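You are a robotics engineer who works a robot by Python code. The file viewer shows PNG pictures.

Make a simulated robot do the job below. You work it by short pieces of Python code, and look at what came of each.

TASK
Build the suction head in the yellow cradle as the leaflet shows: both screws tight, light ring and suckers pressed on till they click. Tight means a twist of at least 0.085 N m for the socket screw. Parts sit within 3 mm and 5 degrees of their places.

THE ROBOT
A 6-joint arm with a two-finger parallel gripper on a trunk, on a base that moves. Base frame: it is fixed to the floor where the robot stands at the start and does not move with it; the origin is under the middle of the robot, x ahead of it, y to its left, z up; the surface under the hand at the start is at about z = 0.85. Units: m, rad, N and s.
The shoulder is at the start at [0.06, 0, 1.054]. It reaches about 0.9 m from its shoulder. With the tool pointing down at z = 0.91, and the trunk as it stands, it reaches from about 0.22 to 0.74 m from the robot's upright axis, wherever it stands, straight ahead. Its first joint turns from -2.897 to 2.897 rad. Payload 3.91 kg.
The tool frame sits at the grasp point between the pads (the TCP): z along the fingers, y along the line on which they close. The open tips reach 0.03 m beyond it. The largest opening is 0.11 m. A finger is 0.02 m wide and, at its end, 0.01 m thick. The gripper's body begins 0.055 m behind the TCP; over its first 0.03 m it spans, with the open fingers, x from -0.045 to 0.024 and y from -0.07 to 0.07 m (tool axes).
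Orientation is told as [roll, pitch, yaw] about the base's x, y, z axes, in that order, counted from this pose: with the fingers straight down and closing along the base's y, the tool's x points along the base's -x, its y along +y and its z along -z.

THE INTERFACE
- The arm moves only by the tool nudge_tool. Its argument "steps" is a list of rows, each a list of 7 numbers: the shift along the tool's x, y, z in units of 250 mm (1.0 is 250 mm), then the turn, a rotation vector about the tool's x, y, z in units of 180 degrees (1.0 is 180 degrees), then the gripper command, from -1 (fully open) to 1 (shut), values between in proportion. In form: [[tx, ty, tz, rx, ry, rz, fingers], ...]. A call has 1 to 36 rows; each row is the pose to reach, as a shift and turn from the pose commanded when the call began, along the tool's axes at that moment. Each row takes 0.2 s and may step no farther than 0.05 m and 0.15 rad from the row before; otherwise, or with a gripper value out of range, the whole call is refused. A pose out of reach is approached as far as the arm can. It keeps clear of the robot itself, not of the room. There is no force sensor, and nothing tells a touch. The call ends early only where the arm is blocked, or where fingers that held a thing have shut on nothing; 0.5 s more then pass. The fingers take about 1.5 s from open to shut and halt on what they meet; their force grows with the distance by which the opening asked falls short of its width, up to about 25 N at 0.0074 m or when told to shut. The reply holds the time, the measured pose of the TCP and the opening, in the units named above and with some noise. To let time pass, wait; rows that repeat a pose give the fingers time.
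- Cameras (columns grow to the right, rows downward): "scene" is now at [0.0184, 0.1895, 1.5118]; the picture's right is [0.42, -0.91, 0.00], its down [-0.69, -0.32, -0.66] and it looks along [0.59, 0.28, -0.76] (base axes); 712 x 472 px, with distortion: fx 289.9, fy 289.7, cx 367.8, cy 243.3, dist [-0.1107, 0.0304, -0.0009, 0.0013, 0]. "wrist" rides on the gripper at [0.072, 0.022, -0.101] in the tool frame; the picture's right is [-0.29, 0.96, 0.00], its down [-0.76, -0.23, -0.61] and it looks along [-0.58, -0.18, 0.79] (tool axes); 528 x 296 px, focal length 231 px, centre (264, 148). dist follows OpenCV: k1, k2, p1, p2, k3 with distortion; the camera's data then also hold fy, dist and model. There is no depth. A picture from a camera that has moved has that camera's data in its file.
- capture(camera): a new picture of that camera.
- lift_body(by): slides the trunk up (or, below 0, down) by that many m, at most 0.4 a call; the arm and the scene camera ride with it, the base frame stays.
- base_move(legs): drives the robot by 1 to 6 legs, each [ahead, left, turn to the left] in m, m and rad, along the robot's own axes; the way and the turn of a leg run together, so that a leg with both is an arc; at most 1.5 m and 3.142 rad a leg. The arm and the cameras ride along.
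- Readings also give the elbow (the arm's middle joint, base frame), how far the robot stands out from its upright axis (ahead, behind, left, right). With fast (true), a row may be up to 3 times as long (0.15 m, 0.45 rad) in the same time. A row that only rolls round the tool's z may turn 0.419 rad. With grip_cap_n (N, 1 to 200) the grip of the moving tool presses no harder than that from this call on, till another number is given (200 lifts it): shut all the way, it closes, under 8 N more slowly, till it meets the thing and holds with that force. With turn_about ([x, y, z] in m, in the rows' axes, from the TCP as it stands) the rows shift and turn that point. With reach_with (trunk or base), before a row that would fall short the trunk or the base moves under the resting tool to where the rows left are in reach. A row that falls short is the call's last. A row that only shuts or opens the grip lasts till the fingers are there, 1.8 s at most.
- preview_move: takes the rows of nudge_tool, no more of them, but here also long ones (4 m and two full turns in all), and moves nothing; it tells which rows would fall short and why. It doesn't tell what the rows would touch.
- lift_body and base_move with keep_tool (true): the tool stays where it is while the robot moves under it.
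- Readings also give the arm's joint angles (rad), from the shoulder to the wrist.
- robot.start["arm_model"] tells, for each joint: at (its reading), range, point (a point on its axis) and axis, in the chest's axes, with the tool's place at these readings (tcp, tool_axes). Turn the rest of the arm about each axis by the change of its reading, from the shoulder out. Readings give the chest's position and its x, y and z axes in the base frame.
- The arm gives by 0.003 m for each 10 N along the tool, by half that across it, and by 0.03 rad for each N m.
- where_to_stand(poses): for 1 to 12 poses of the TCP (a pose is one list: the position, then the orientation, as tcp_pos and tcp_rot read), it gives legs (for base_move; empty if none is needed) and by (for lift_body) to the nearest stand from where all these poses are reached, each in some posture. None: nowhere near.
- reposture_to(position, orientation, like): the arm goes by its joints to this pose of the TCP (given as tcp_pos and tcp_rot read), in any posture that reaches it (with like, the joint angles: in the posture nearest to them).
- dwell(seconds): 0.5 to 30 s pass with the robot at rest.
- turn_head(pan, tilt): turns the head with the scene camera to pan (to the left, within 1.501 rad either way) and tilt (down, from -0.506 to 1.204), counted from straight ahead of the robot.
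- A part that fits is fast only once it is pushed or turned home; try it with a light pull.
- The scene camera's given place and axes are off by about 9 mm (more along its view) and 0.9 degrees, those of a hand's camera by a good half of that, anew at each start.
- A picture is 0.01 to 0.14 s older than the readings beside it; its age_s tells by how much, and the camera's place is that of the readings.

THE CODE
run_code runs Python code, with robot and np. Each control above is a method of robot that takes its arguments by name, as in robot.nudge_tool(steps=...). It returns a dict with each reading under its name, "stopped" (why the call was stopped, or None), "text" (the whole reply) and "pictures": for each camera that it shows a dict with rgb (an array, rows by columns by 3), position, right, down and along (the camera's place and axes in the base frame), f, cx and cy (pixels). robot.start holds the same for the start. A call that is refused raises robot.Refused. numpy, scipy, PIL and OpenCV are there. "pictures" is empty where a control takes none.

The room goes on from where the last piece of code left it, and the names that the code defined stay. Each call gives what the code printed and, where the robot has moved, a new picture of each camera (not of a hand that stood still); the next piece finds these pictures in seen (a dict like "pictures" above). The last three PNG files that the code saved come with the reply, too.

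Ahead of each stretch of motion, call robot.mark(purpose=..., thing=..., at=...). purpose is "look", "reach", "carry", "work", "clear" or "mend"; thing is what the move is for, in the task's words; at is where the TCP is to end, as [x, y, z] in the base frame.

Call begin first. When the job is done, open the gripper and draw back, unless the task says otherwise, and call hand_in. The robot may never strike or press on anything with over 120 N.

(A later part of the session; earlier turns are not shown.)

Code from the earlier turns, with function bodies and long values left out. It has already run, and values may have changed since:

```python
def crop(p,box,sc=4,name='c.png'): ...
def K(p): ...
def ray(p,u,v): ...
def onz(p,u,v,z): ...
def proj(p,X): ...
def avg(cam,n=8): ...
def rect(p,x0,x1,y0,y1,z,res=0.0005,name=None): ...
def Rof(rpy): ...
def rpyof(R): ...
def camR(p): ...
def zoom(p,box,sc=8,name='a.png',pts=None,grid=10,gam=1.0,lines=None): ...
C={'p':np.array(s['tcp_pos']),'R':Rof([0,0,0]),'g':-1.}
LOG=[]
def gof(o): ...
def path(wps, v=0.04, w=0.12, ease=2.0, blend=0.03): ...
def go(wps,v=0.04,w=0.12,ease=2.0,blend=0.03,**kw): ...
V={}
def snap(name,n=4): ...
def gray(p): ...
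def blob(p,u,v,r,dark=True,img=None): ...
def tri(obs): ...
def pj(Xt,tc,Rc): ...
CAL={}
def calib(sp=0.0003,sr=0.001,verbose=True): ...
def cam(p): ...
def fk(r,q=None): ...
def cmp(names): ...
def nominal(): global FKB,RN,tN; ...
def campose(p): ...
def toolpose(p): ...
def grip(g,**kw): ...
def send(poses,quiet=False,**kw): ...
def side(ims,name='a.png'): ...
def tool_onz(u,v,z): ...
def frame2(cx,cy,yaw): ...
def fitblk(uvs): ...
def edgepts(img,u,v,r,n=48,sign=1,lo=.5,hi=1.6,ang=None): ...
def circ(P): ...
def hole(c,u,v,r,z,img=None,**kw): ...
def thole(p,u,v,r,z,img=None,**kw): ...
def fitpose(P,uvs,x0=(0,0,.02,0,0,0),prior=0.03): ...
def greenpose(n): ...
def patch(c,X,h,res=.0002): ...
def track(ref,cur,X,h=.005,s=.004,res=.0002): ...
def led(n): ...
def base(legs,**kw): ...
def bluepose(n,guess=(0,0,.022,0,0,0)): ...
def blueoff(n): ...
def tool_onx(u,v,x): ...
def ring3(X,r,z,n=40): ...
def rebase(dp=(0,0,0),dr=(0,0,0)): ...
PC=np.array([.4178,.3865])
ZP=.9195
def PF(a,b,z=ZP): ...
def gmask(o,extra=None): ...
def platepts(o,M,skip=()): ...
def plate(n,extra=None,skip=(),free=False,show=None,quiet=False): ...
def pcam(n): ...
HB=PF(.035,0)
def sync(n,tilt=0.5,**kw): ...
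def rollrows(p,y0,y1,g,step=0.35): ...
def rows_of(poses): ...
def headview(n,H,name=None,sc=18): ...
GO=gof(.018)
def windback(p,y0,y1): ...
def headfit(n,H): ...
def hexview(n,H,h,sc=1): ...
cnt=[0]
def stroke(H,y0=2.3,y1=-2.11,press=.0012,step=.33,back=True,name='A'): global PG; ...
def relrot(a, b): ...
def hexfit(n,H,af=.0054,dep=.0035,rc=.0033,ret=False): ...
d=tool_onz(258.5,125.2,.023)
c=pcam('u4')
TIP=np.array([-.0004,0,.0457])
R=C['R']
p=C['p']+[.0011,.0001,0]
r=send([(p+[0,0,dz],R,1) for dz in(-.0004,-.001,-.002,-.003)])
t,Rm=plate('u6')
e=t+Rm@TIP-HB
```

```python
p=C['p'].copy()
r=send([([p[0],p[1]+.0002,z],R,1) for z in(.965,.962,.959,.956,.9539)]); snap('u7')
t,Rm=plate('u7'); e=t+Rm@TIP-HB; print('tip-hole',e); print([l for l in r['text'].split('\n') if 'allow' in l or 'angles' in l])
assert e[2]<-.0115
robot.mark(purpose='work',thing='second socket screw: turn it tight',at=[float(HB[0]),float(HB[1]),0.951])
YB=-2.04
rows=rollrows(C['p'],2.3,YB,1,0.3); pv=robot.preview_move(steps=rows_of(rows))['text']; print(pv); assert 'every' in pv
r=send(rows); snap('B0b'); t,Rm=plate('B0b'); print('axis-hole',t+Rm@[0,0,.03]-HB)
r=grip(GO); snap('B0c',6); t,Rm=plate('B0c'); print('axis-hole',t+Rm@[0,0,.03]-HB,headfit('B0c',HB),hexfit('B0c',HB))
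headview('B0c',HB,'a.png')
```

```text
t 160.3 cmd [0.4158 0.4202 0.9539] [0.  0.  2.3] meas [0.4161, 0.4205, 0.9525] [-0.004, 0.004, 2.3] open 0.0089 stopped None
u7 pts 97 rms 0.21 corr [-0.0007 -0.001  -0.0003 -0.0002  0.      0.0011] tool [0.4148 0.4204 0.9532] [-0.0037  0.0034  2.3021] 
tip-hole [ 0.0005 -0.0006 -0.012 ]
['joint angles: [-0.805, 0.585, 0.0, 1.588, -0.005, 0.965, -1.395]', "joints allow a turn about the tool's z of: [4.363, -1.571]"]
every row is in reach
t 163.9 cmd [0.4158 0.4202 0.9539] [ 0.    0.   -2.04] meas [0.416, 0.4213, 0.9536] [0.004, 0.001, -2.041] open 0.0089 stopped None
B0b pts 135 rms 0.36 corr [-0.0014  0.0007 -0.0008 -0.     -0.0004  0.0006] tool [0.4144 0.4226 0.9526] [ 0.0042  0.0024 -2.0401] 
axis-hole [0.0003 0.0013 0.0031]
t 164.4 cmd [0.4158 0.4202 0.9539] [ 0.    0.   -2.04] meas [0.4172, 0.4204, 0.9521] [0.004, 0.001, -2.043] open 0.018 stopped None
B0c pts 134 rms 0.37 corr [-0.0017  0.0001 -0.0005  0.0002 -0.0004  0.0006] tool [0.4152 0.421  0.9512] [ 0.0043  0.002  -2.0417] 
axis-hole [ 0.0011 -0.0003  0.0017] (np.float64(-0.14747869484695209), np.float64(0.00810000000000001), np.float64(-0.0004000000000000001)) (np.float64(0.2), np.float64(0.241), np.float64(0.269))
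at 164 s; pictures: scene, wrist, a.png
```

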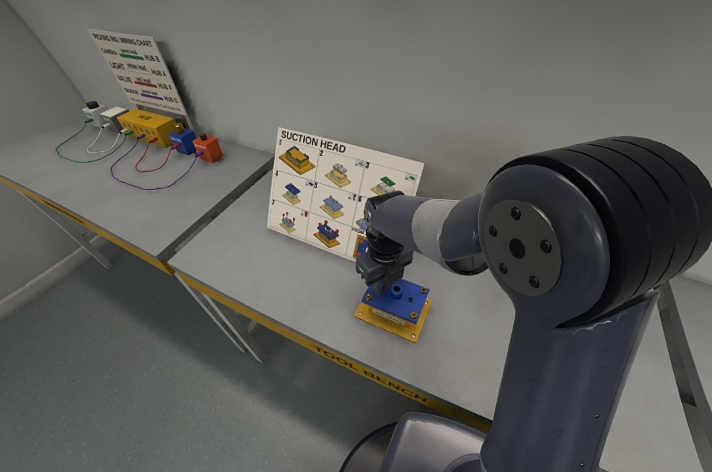

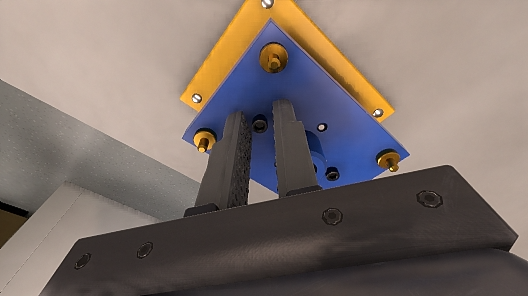

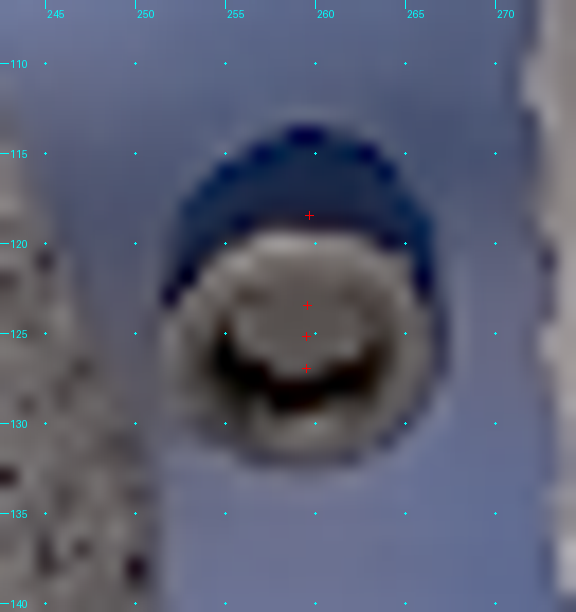

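```python
PG=C['p']+[-.0005,0,.0005]; cnt[0]=0; ns=[]
for i in range(4):
    n=stroke(HB,y1=YB,press=.0008 if i<2 else .0005,name='B',step=.35); ns.append(n); print('  spring',relrot(n+'b',n+'c')[5],'hex',hexfit(n+'a',HB)[0],hexfit(n+'c',HB)[0])
    if LOG[-2]['r']['stopped'] or LOG[-2]['r']['opening']<.007: break
    zt=np.mean([V[n+k]['pt'][2] for k in 'abc'])-.03-ZP
    if zt>.0018: PG[2]-=min(.0005,zt-.0016)
side([hexview(n+'c',HB,None) for n in ns],'a.png')
```

```text
t 167.9 cmd [0.4153 0.4202 0.9544] [0.  0.  2.3] meas [0.416, 0.4206, 0.9516] [-0.003, 0.007, 2.301] open 0.018 stopped None
B1 before: axis-hole [ 0.0004 -0.0004  0.0026] head [0.0084 0.0004]
t 172.0 cmd [0.4153 0.4202 0.9536] [ 0.    0.   -2.04] meas [0.4152, 0.4203, 0.9528] [0.004, 0.001, -2.044] open 0.0088 stopped None
 after: axis-hole [-0.0001  0.0001  0.0024] yaw -2.0442084731417784 q7 2.951
 open: axis-hole [-0.0001 -0.0007  0.0016] yaw -2.0422607866669322 q7 2.946 head [ 0.0075 -0.0004]
  spring 0.0007 hex 53.3 52.6
t 176.1 cmd [0.4153 0.4202 0.9539] [0.  0.  2.3] meas [0.4157, 0.4211, 0.9514] [0.001, 0.004, 2.298] open 0.0178 stopped None
B2 before: axis-hole [-0.0003 -0.0002  0.0016] head [0.0078 0.0004]
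t 179.9 cmd [0.4153 0.4202 0.9531] [ 0.    0.   -2.04] meas [0.4159, 0.4212, 0.9515] [0.001, -0.006, -2.047] open 0.0085 stopped None
 after: axis-hole [0.0001 0.0005 0.0016] yaw -2.037919463180815 q7 2.951
 open: axis-hole [ 0.0002 -0.0003  0.0016] yaw -2.0398510997601207 q7 2.953 head [ 0.0067 -0.0004]
  spring 0.0006 hex 49.4 43.3
t 184.0 cmd [0.4153 0.4202 0.9539] [0.  0.  2.3] meas [0.4158, 0.4213, 0.9515] [0.004, 0.004, 2.297] open 0.0177 stopped None
B3 before: axis-hole [ 0.0003 -0.      0.0011] head [0.0072 0.0002]
t 187.8 cmd [0.4153 0.4202 0.9534] [ 0.    0.   -2.04] meas [0.4159, 0.4215, 0.9515] [0.004, 0.002, -2.046] open 0.0085 stopped None
 after: axis-hole [0.0003 0.001  0.0015] yaw -2.038384803506056 q7 2.953
 open: axis-hole [ 0.0009 -0.0007  0.002 ] yaw -2.034736959591127 q7 2.946 head [ 0.0059 -0.0006]
  spring 0.0007 hex 46.5 41.0
t 192.0 cmd [0.4153 0.4202 0.9539] [0.  0.  2.3] meas [0.4154, 0.4188, 0.9512] [0.001, 0.003, 2.297] open 0.0188 stopped None
B4 before: axis-hole [ 0.0002 -0.0008  0.0011] head [0.0067 0.0004]
t 195.9 cmd [0.4153 0.4202 0.9534] [ 0.    0.   -2.04] meas [0.4152, 0.4229, 0.9512] [0.002, 0.002, -2.044] open 0.0084 stopped None
 after: axis-hole [0.0003 0.0014 0.0014] yaw -2.037741585397619 q7 2.946
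 open: axis-hole [0.0009 0.0002 0.0016] yaw -2.0377138780934576 q7 2.946 head [ 0.0052 -0.0004]
  spring 0.0025 hex 41.3 36.9
at 197 s; pictures: scene, wrist, a.png
```

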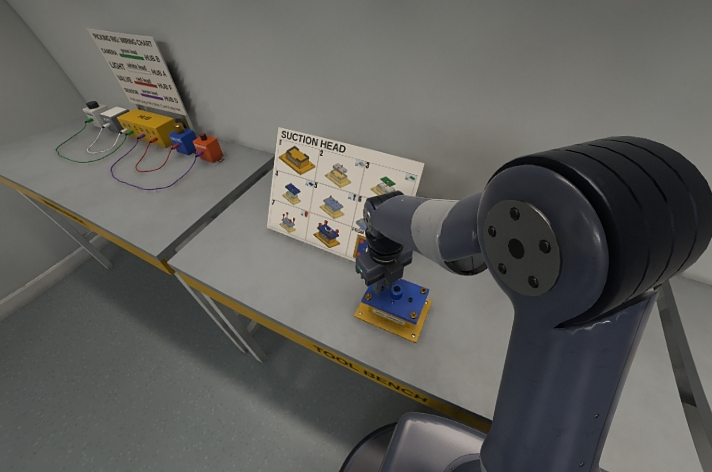

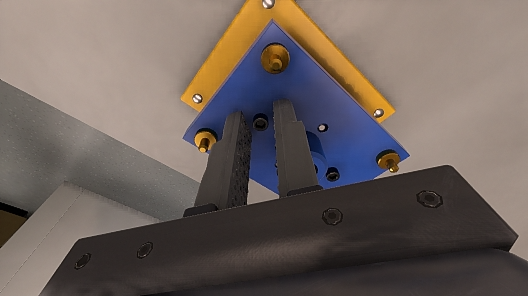

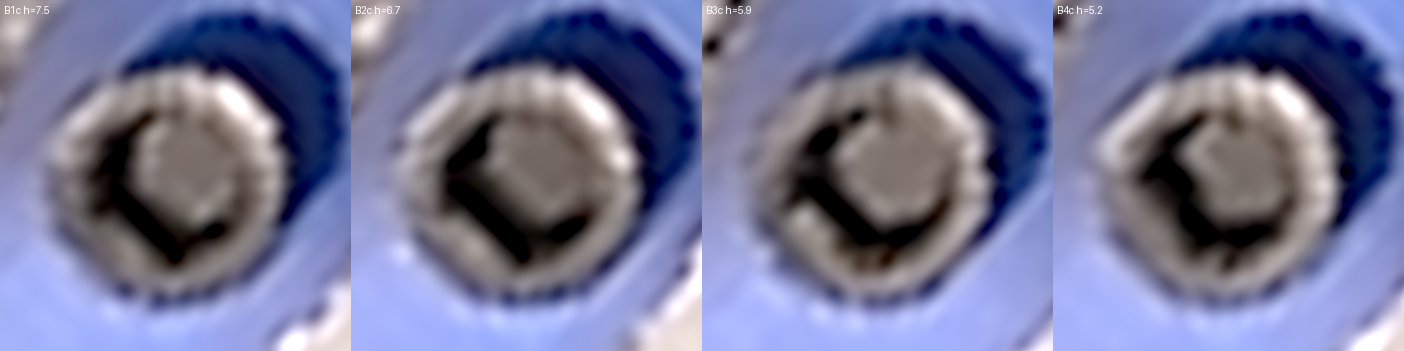

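```python
ns=[]
for i in range(2):
    n=stroke(HB,y1=YB,press=.0005,name='B',step=.27); ns.append(n); print('  spring',relrot(n+'b',n+'c')[5],'hex',hexfit(n+'a',HB)[0],hexfit(n+'c',HB)[0])
    if LOG[-2]['r']['stopped'] or LOG[-2]['r']['opening']<.007: break
side([hexview(n+k,HB,None) for n in ns for k in 'ac'],'a.png')
```

```text
t 200.3 cmd [0.4153 0.4202 0.9539] [0.  0.  2.3] meas [0.4154, 0.4212, 0.952] [0.003, 0.005, 2.302] open 0.0182 stopped None
B5 before: axis-hole [0.0006 0.0003 0.0021] head [0.0059 0.0004]
t 204.7 cmd [0.4153 0.4202 0.9534] [ 0.    0.   -2.04] meas [0.4154, 0.4212, 0.9521] [0.002, -0.007, -2.04] open 0.0092 stopped None
 after: axis-hole [-0.0002  0.0002  0.0014] yaw -2.0302985729107927 q7 2.943
 open: axis-hole [0.0013 0.     0.0017] yaw -2.040384194901014 q7 2.951 head [ 0.0047 -0.0004]
  spring 0.0089 hex 30.2 59.0
t 208.9 cmd [0.4153 0.4202 0.9539] [0.  0.  2.3] meas [0.4168, 0.421, 0.9508] [0.003, 0.002, 2.297] open 0.0178 stopped None
B6 before: axis-hole [ 0.0015 -0.0003  0.0009] head [0.0055 0.    ]
t 213.5 cmd [0.4144 0.4204 0.9534] [ 0.    0.   -2.04] meas [0.4136, 0.4199, 0.9516] [0.005, -0.007, -2.039] open 0.0089 stopped None
 after: axis-hole [-0.0007 -0.0005  0.0014] yaw -2.0303820558403025 q7 2.946
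 open: axis-hole [ 0.0001 -0.0001  0.0016] yaw -2.0322865391100313 q7 2.951 head [ 0.0047 -0.0006]
  spring 0.0026 hex 54.5 54.8
at 214 s; pictures: scene, wrist, a.png
```

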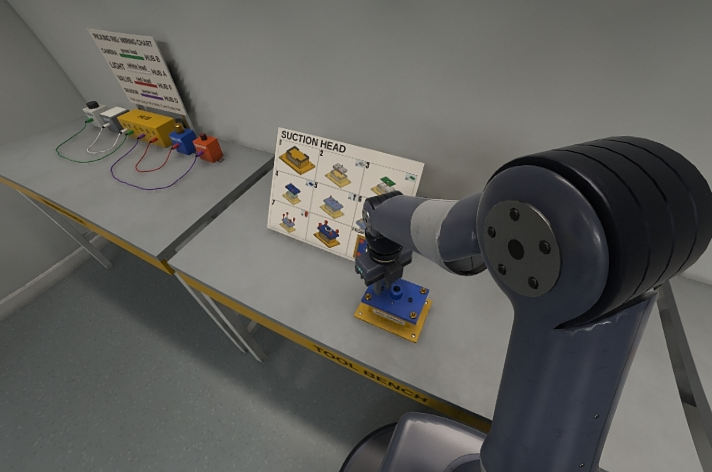

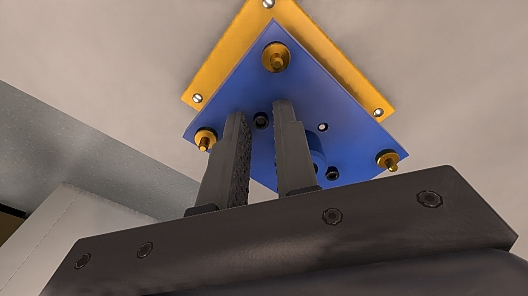

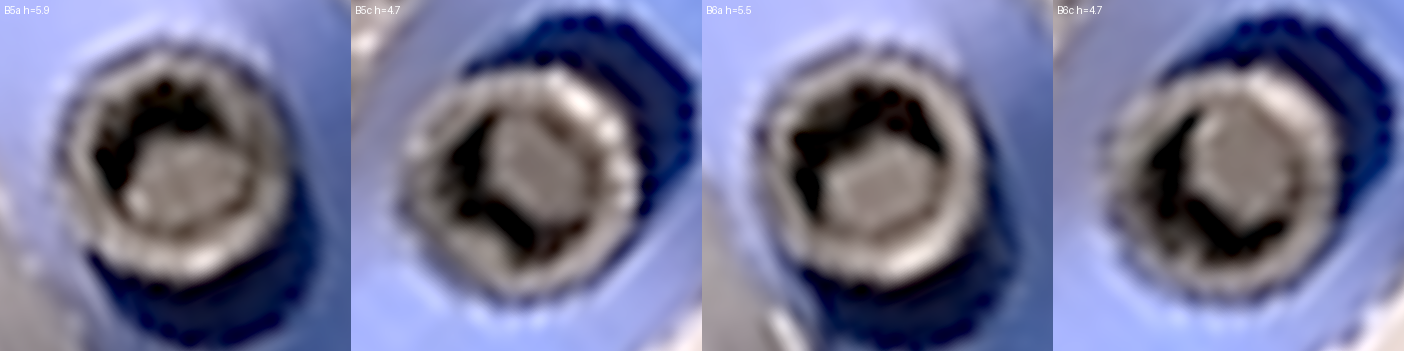

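```python
def ringfit(c,u,v,r,z):
    E=edgepts(gray(c),u,v,r,sign=-1,lo=.75,hi=1.3); P=np.array([onz(c,*e,z) for e in E]); return circ(P),E
for z in(.868,.870,.872):
    print(z,ringfit(cam('u1'),173.5,126.5,28,z)[0],ringfit(cam('u2'),157,146.5,31,z)[0])
c=cam('u2'); x,E=ringfit(c,157,146.5,31,.870)
zoom(c,(105,95,215,230),8,'a.png',pts=E,lines=[proj(c,ring3(x,x[2],z)) for z in(.87,.857)])
print('tray corner',tri([(cam('s1'),np.array((308.5,95.7))),(cam('u1'),np.array((370,16.5))),(cam('u2'),np.array((379,24.5))),(cam('s3'),np.array((313,133)))]))
```

```text
0.868 [ 0.7231 -0.0243  0.0252] [ 0.7223 -0.0247  0.0253]
0.87 [ 0.722  -0.0231  0.0249] [ 0.7209 -0.0232  0.0249]
0.872 [ 0.7209 -0.0219  0.0246] [ 0.7196 -0.0217  0.0246]
tray corner (array([0.6721, 0.1327, 0.8566]), [array([0.26, 0.46]), array([-1.07, -1.18]), array([-0.44,  0.44]), array([-0.94,  0.72])])
at 214 s; pictures: a.png
```

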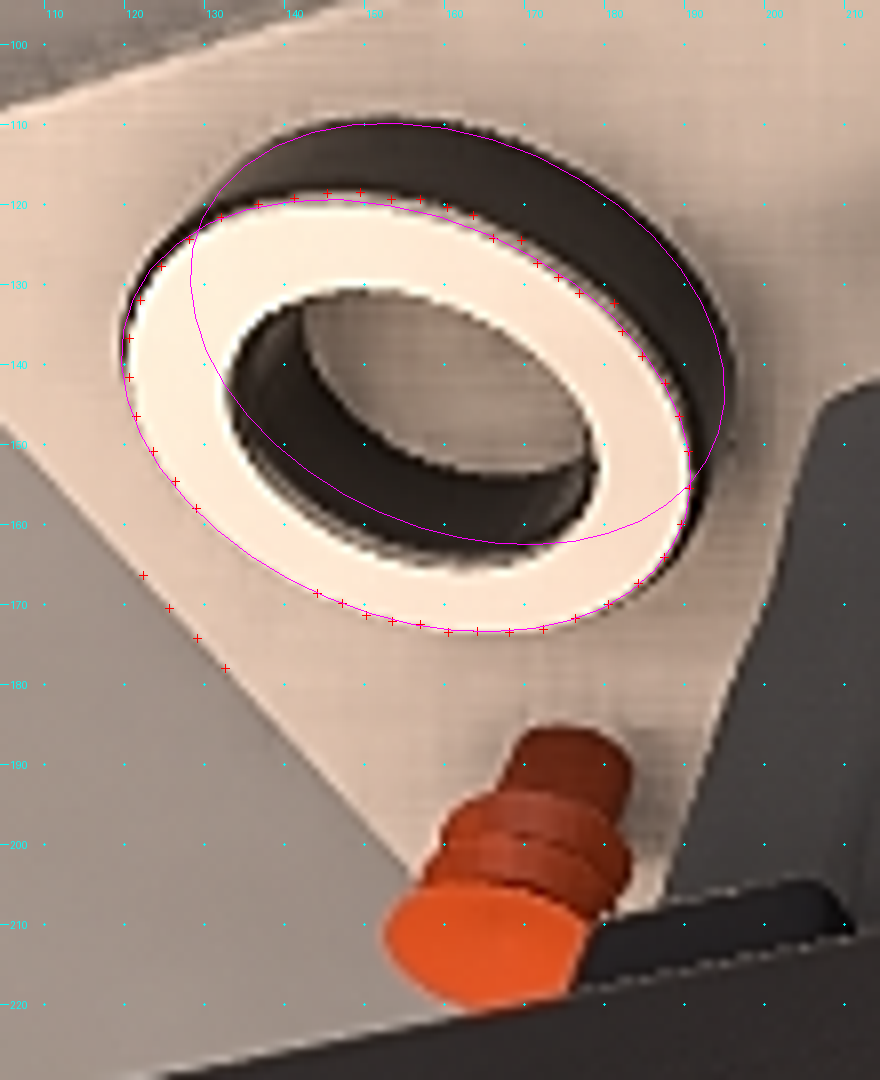

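```python
rebase((0,.0005,-.002))
robot.mark(purpose='reach',thing='light ring',at=[0.722,-0.0235,0.89])
p=C['p']; Y=-1.47
r=go([([p[0],p[1],0.985],-2.0,None),([p[0]+.03,p[1]-.04,0.998],-1.9,gof(.03)),([0.715,-0.01,0.955],Y,gof(.068)),([0.722,-0.0225,0.925],Y,None)],v=0.038,w=.14,ease=3,blend=.012); snap('r1')
c=cam('r1'); u,v=proj(c,[.722,-.0235,.8695])[0]; x,E=ringfit(c,u,v,33,.8695); print(x,c['t'])
zoom(c,(180,40,350,170),8,'a.png',pts=E,lines=[proj(c,ring3(x,x[2],z)) for z in(.8695,)])
```

```text
t 219.0 cmd [ 0.722  -0.0225  0.925 ] [ 0.    0.   -1.47] meas [0.7225, -0.0231, 0.927] [0.0, 0.0, -1.473] open 0.0692 stopped None
[ 0.721  -0.0233  0.0248] [ 0.7221 -0.023   0.9279]
at 219 s; pictures: scene, wrist, a.png
```

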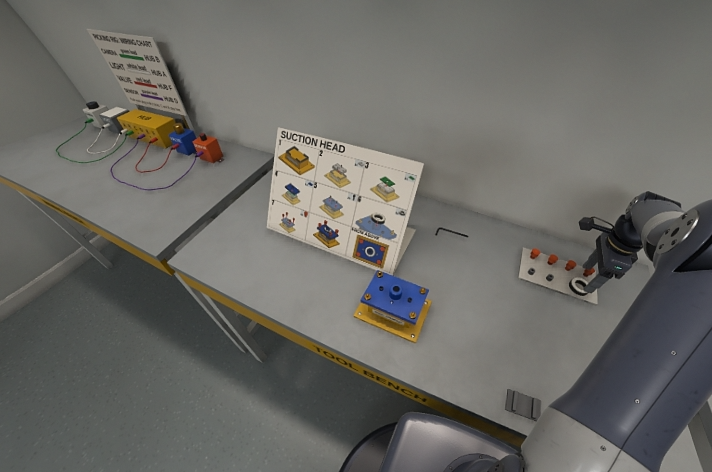

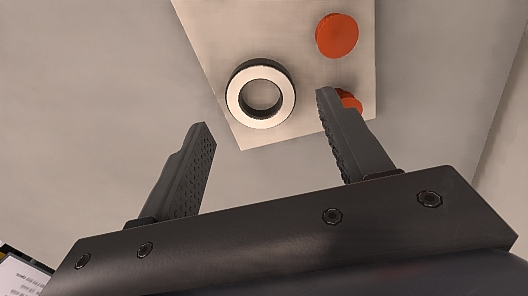

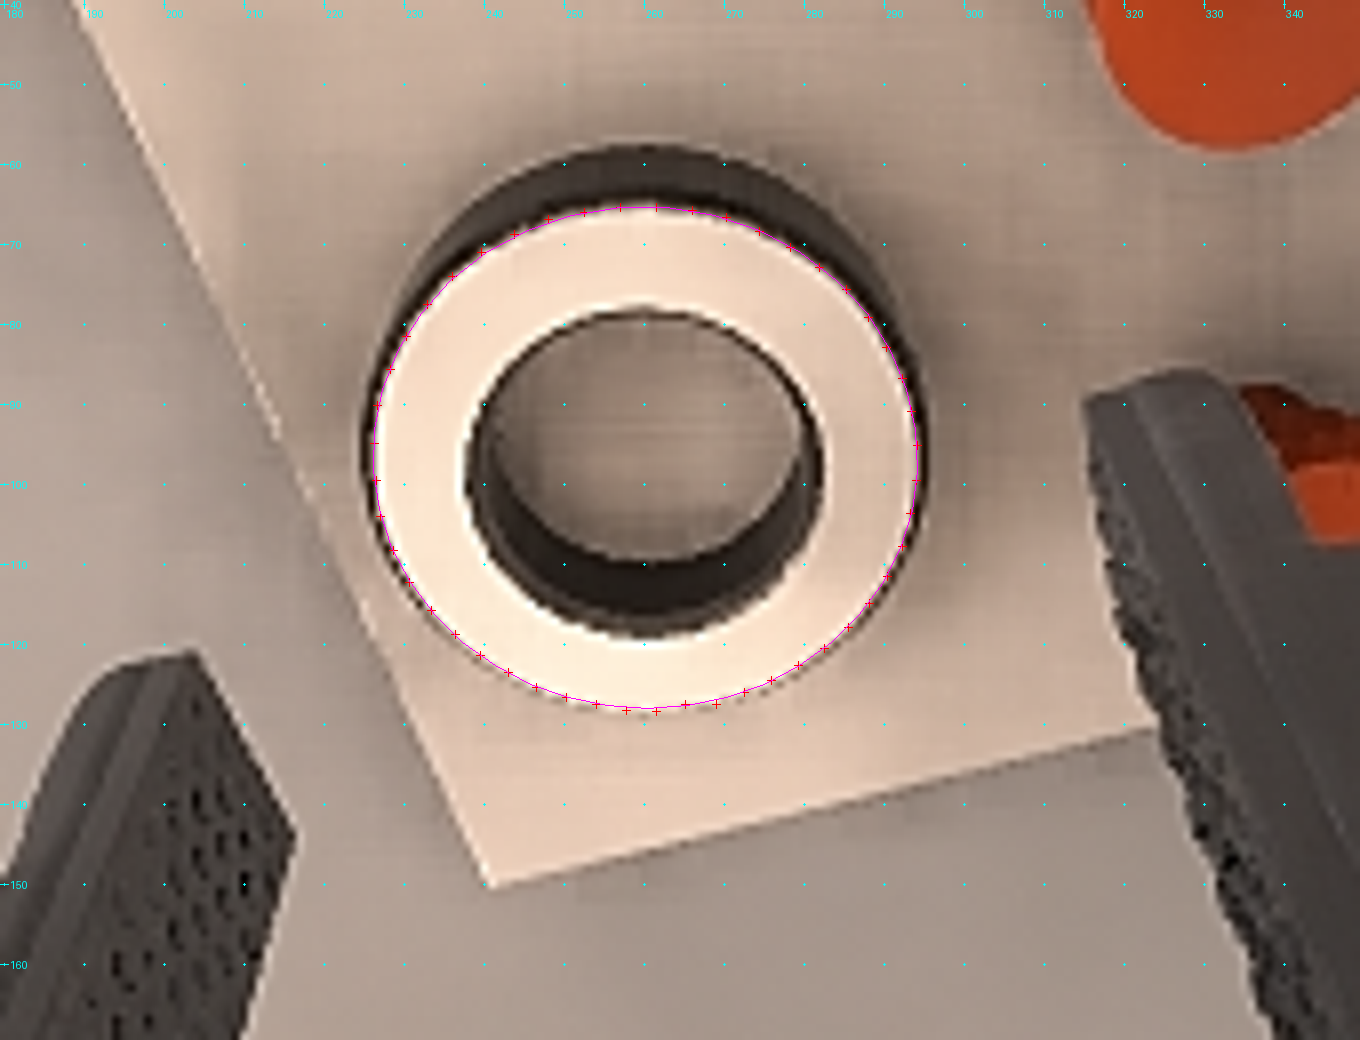

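```python
rebase((0,-.0003,.0025))
r=go([([0.7213,-0.0231,0.8905],None,gof(.064))],v=0.012,ease=2); snap('r2')
r=grip(1.0); snap('r3')
def ringhand(n):
    p=V[n]; E=edgepts(gray(p),261,124,42,sign=-1,lo=.8,hi=1.2); E=E[E[:,0]<297]; E2=edgepts(gray(p),261,125,27,sign=1,lo=.8,hi=1.2)
    x=circ(np.array([tool_onz(*e,.021) for e in E])); z=(.021-CAL['tc'][2])*.0249/x[2]+CAL['tc'][2]
    return circ(np.array([tool_onz(*e,z) for e in E])),circ(np.array([tool_onz(*e,z) for e in E2])),z
print(ringhand('r2'),ringhand('r3'))
zoom(V['r3'],(180,50,350,180),8,'a.png',gam=.7)
```

```text
t 220.4 cmd [ 0.7213 -0.0231  0.8905] [ 0.    0.   -1.47] meas [0.7208, -0.0221, 0.8902] [-0.001, 0.0, -1.473] open 0.0661 stopped None
t 221.5 cmd [ 0.7213 -0.0231  0.8905] [ 0.    0.   -1.47] meas [0.7207, -0.0217, 0.8904] [0.004, -0.007, -1.472] open 0.0508 stopped None
(array([-0.0001, -0.0003,  0.0249]), array([-0.0001, -0.0002,  0.0165]), np.float64(0.02060452605663067)) (array([-0.0005, -0.    ,  0.0249]), array([-0.0007, -0.    ,  0.0164]), np.float64(0.020224926328032175))
at 222 s; pictures: scene, wrist, a.png
```

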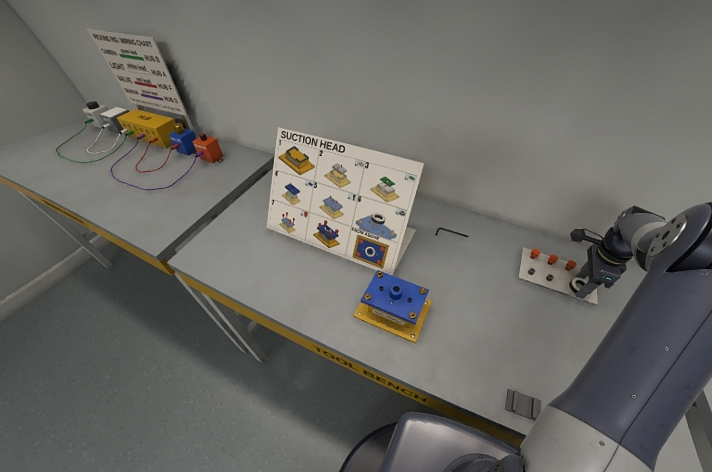

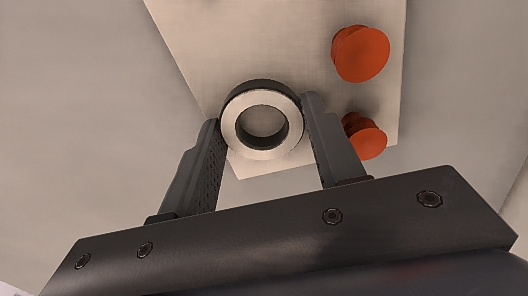

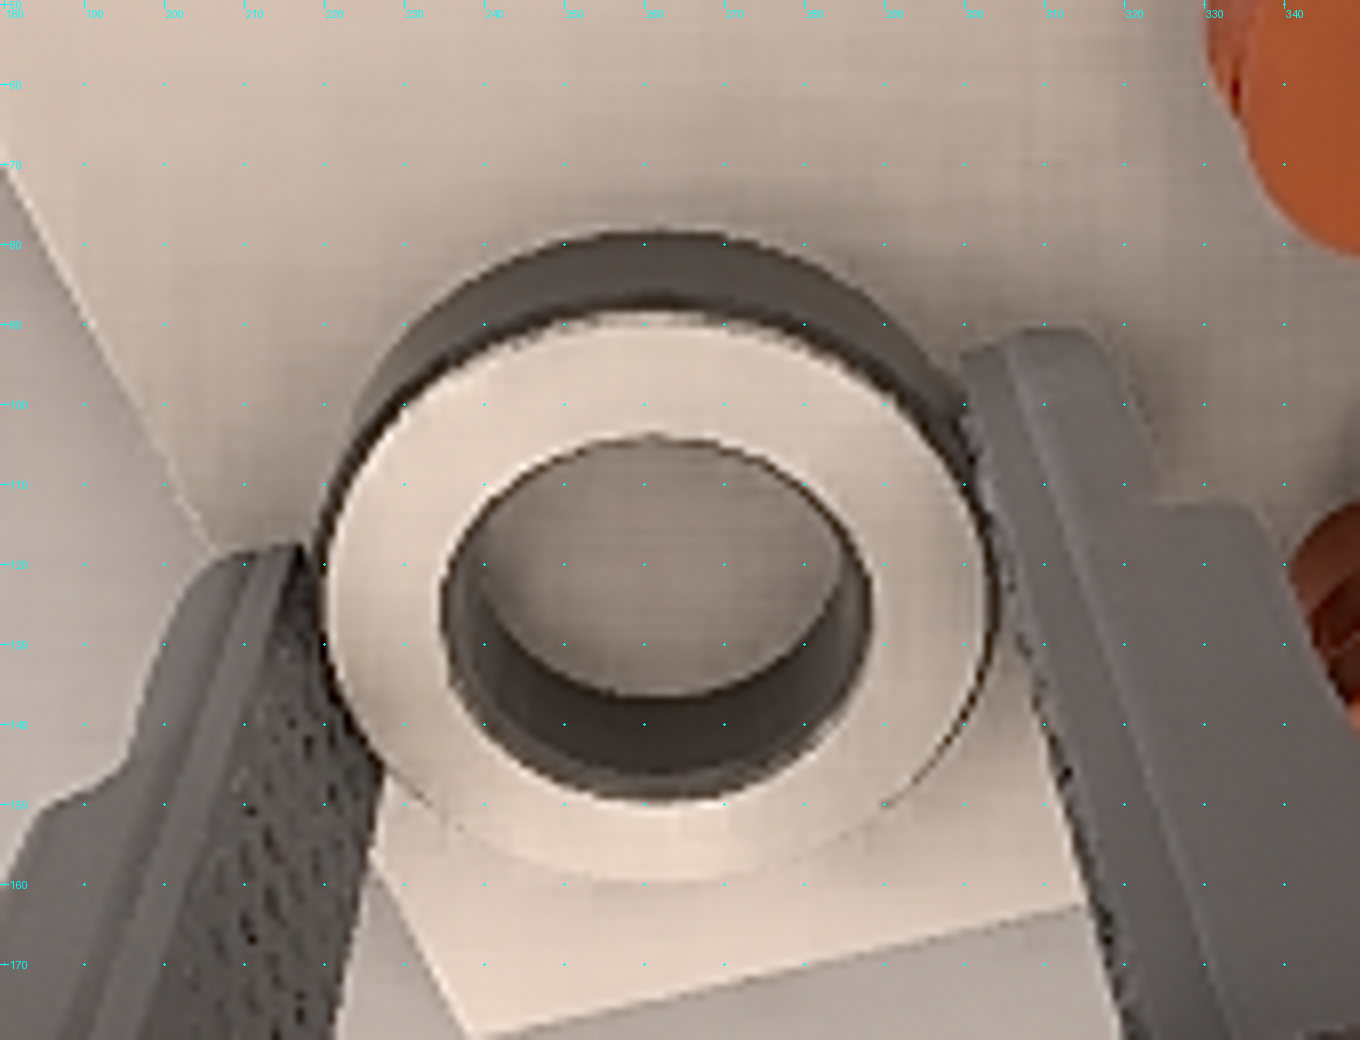

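```python
robot.mark(purpose='carry',thing='light ring onto the boss',at=[float(PC[0]),float(PC[1]),0.953])
p=C['p']; OFFC=np.array([0,.0005,-.0027])   # usual measured-minus-commanded at the cradle, coming from the tray
tg=np.r_[PC,0.982]-OFFC+[0,.0005,0]
r=go([([p[0],p[1],0.925],None,None),([p[0]-.02,p[1]+.025,0.955],None,None),([tg[0]+.02,tg[1]-.027,1.003],None,None),([tg[0],tg[1],0.997],None,None),(tg,None,None)],v=0.03,ease=4,blend=.008); snap('r4'); rebase(OFFC)
RB=np.array([-.0005,0,.0332]); ex=np.r_[ring3([0,0],.027,.02),ring3([0,0],.027,.034)]
t,Rm=plate('r4',extra=ex,show='a.png'); e=t+Rm@RB-PF(0,0,ZP+.024); print('ring-boss',e,ringhand('r4'))
```

```text
t 227.4 cmd [0.4178 0.3865 0.9847] [ 0.    0.   -1.47] meas [0.4183, 0.3868, 0.9815] [0.006, -0.007, -1.472] open 0.0508 stopped None
r4 pts 121 rms 0.27 corr [-0.0001  0.      0.0005  0.0002  0.      0.0078] tool [0.4177 0.3876 0.981 ] [ 0.0055 -0.0058 -1.465 ] 
ring-boss [0.0001 0.0004 0.0043] (array([-0.0002,  0.0003,  0.0249]), array([-0.0004,  0.0001,  0.0163]), np.float64(0.01971172683219606))
at 227 s; pictures: scene, wrist, a.png
```

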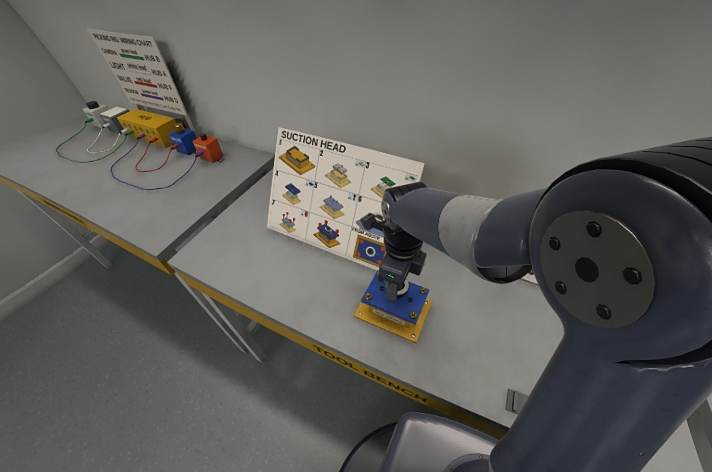

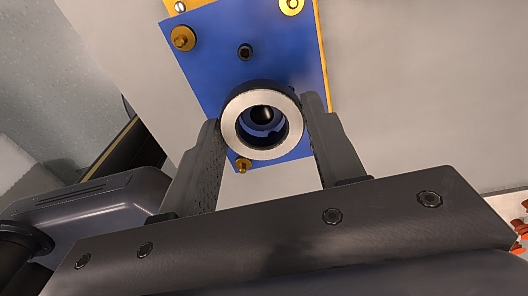

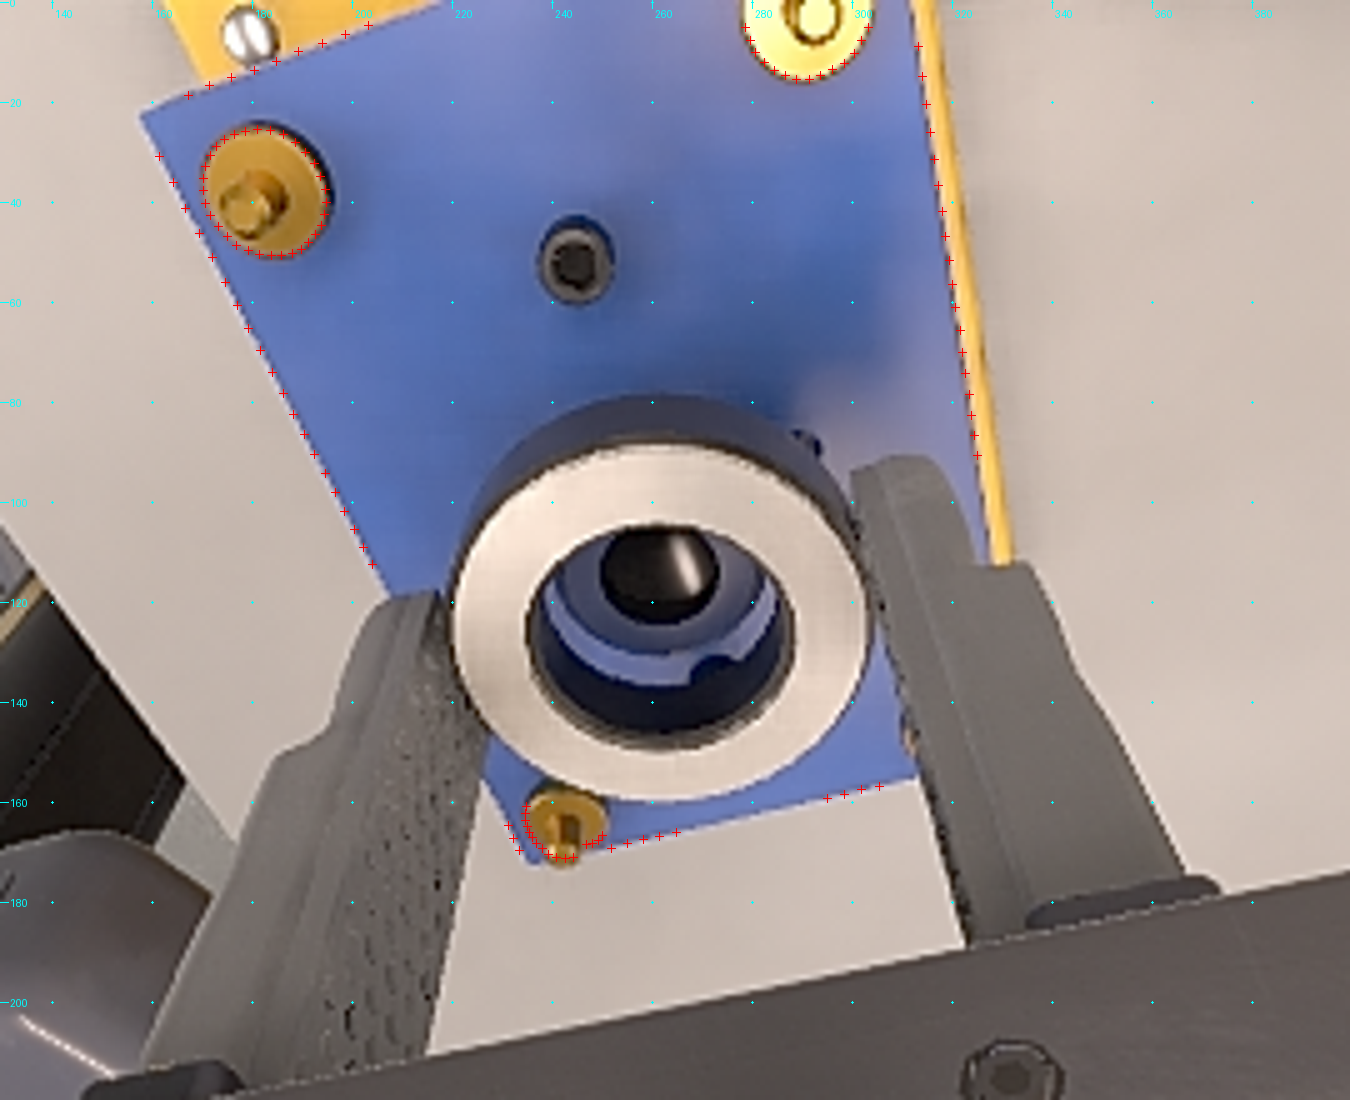

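```python
PY=1.667
p=C['p']+[0,-.0002,0]; R=C['R']
r=send([([p[0],p[1],z],R,1) for z in(.980,.978,.976,.974,.971,.967,.963,.959,.956,.9535)]); snap('r5')
def ringstate(n):
    t,Rm=plate(n,extra=ex,quiet=True); h=ringhand(n); print(n,'tcp z',round(t[2],4),'cmd',round(C['p'][2],4),'ring in hand',h[0],round(h[2],4),'ring top above plate',round(t[2]-h[2]-ZP,4),'xy',(t+Rm@RB)[:2]-PC)
ringstate('r5'); zoom(V['r5'],(180,50,350,180),8,'a.png',gam=.7)
```

```text
t 229.5 cmd [0.4178 0.3868 0.9535] [ 0.    0.   -1.47] meas [0.4185, 0.3866, 0.9519] [0.006, -0.007, -1.472] open 0.0508 stopped None
r5 tcp z 0.9536 cmd 0.9535 ring in hand [-0.0004  0.0002  0.0249] 0.02 ring top above plate 0.0141 xy [0.0002 0.0004]
at 230 s; pictures: scene, wrist, a.png
```

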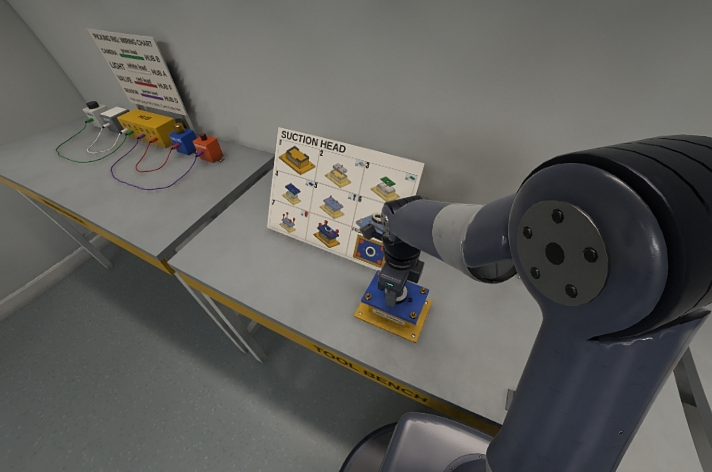

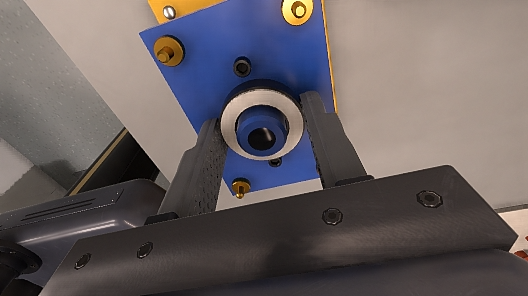

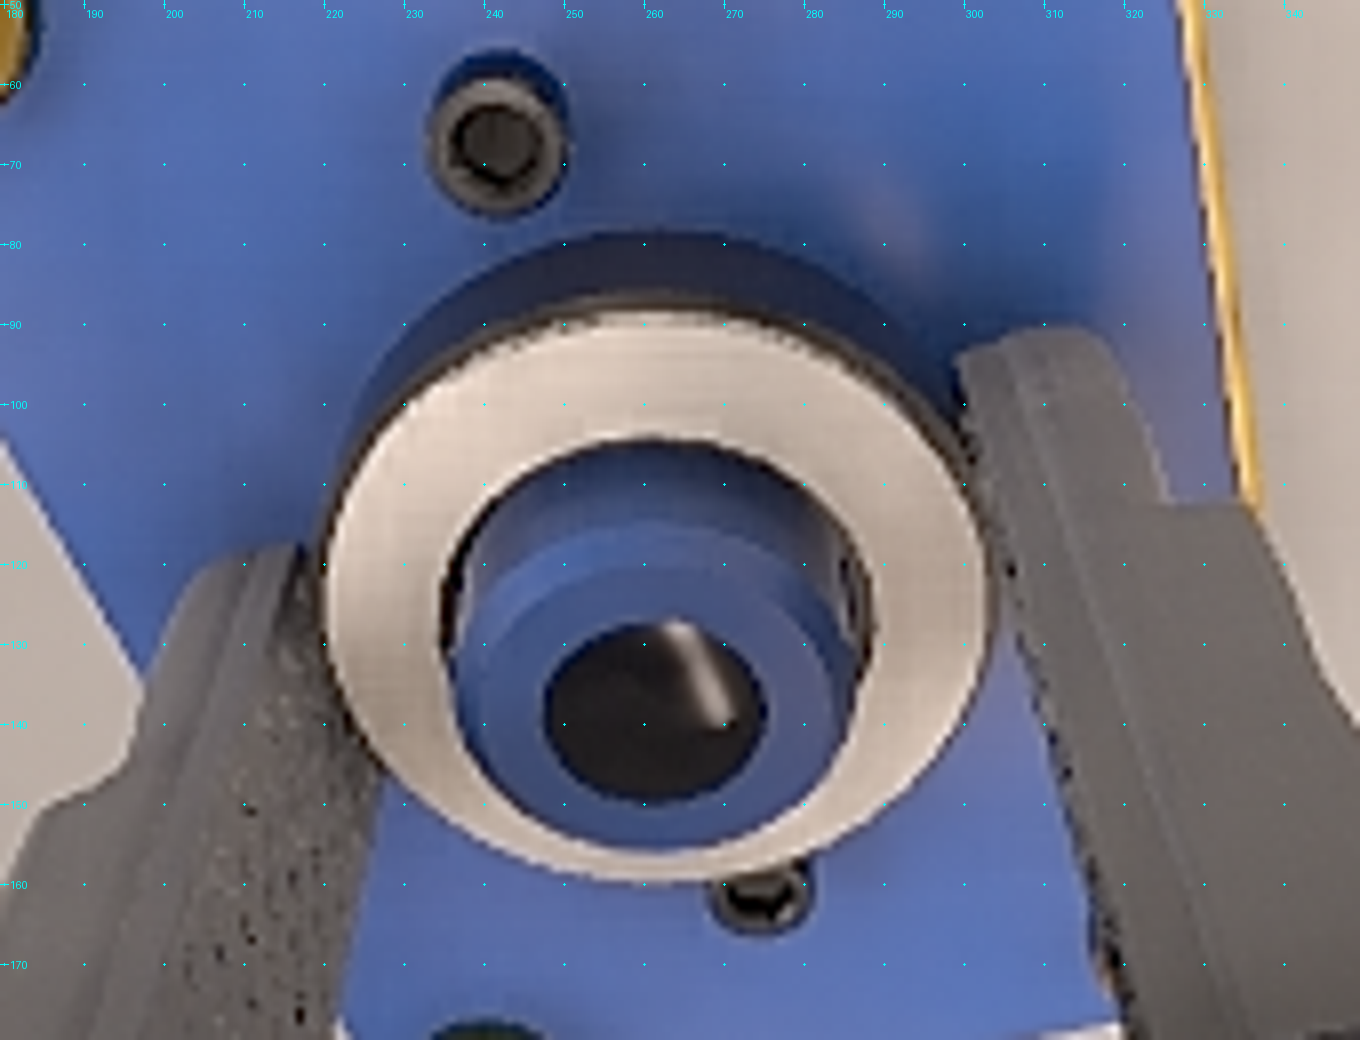

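```python
robot.mark(purpose='work',thing='light ring: press on till it clicks',at=[float(PC[0]),float(PC[1]),0.952])
r=send([([p[0],p[1],z],R,1) for z in(.951,.9485,.9465,.9455)]); snap('r6'); ringstate('r6')
zoom(V['r6'],(180,50,350,180),8,'a.png',gam=.7)
```

```text
t 230.7 cmd [0.4178 0.3868 0.9455] [ 0.    0.   -1.47] meas [0.4174, 0.3871, 0.9504] [0.007, -0.004, -1.473] open 0.0512 stopped None
r6 tcp z 0.951 cmd 0.9455 ring in hand [-0.0001  0.0003  0.0249] 0.0178 ring top above plate 0.0137 xy [0.     0.0001]
at 231 s; pictures: scene, wrist, a.png
```

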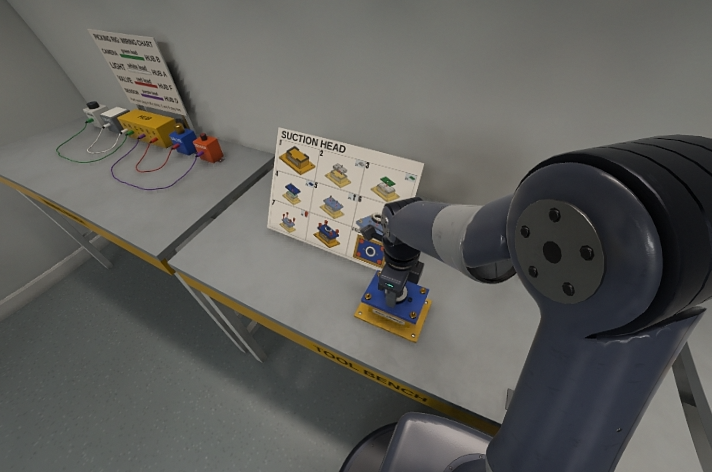

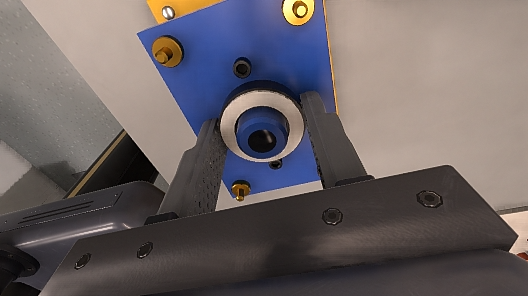

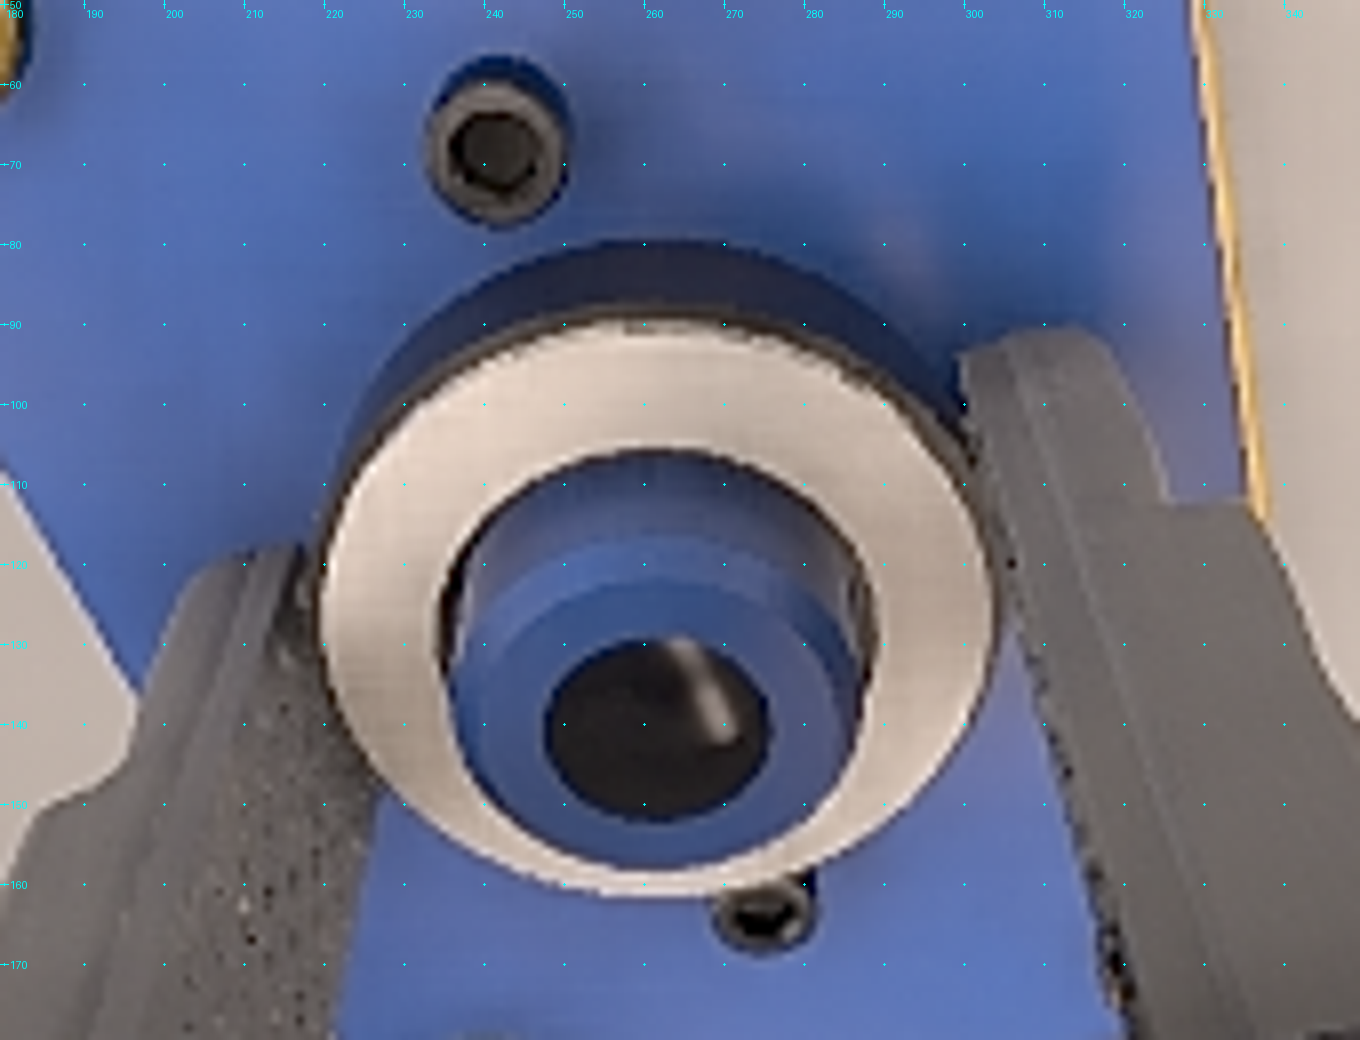

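```python
r=send([([p[0],p[1],z],R,1) for z in(.949,.952,.954,.955)]); snap('r7'); ringstate('r7')
side([zoom(V[n],(130,0,350,200),3,None,gam=.7,grid=20) for n in('r6','r7')])
```

```text
t 231.9 cmd [0.4178 0.3868 0.955 ] [ 0.    0.   -1.47] meas [0.42, 0.387, 0.955] [0.004, -0.005, -1.473] open 0.0511 stopped None
r7 tcp z 0.9549 cmd 0.955 ring in hand [-0.0002  0.0003  0.0249] 0.0179 ring top above plate 0.0175 xy [0.0008 0.0002]
at 232 s; pictures: scene, wrist, a.png
```

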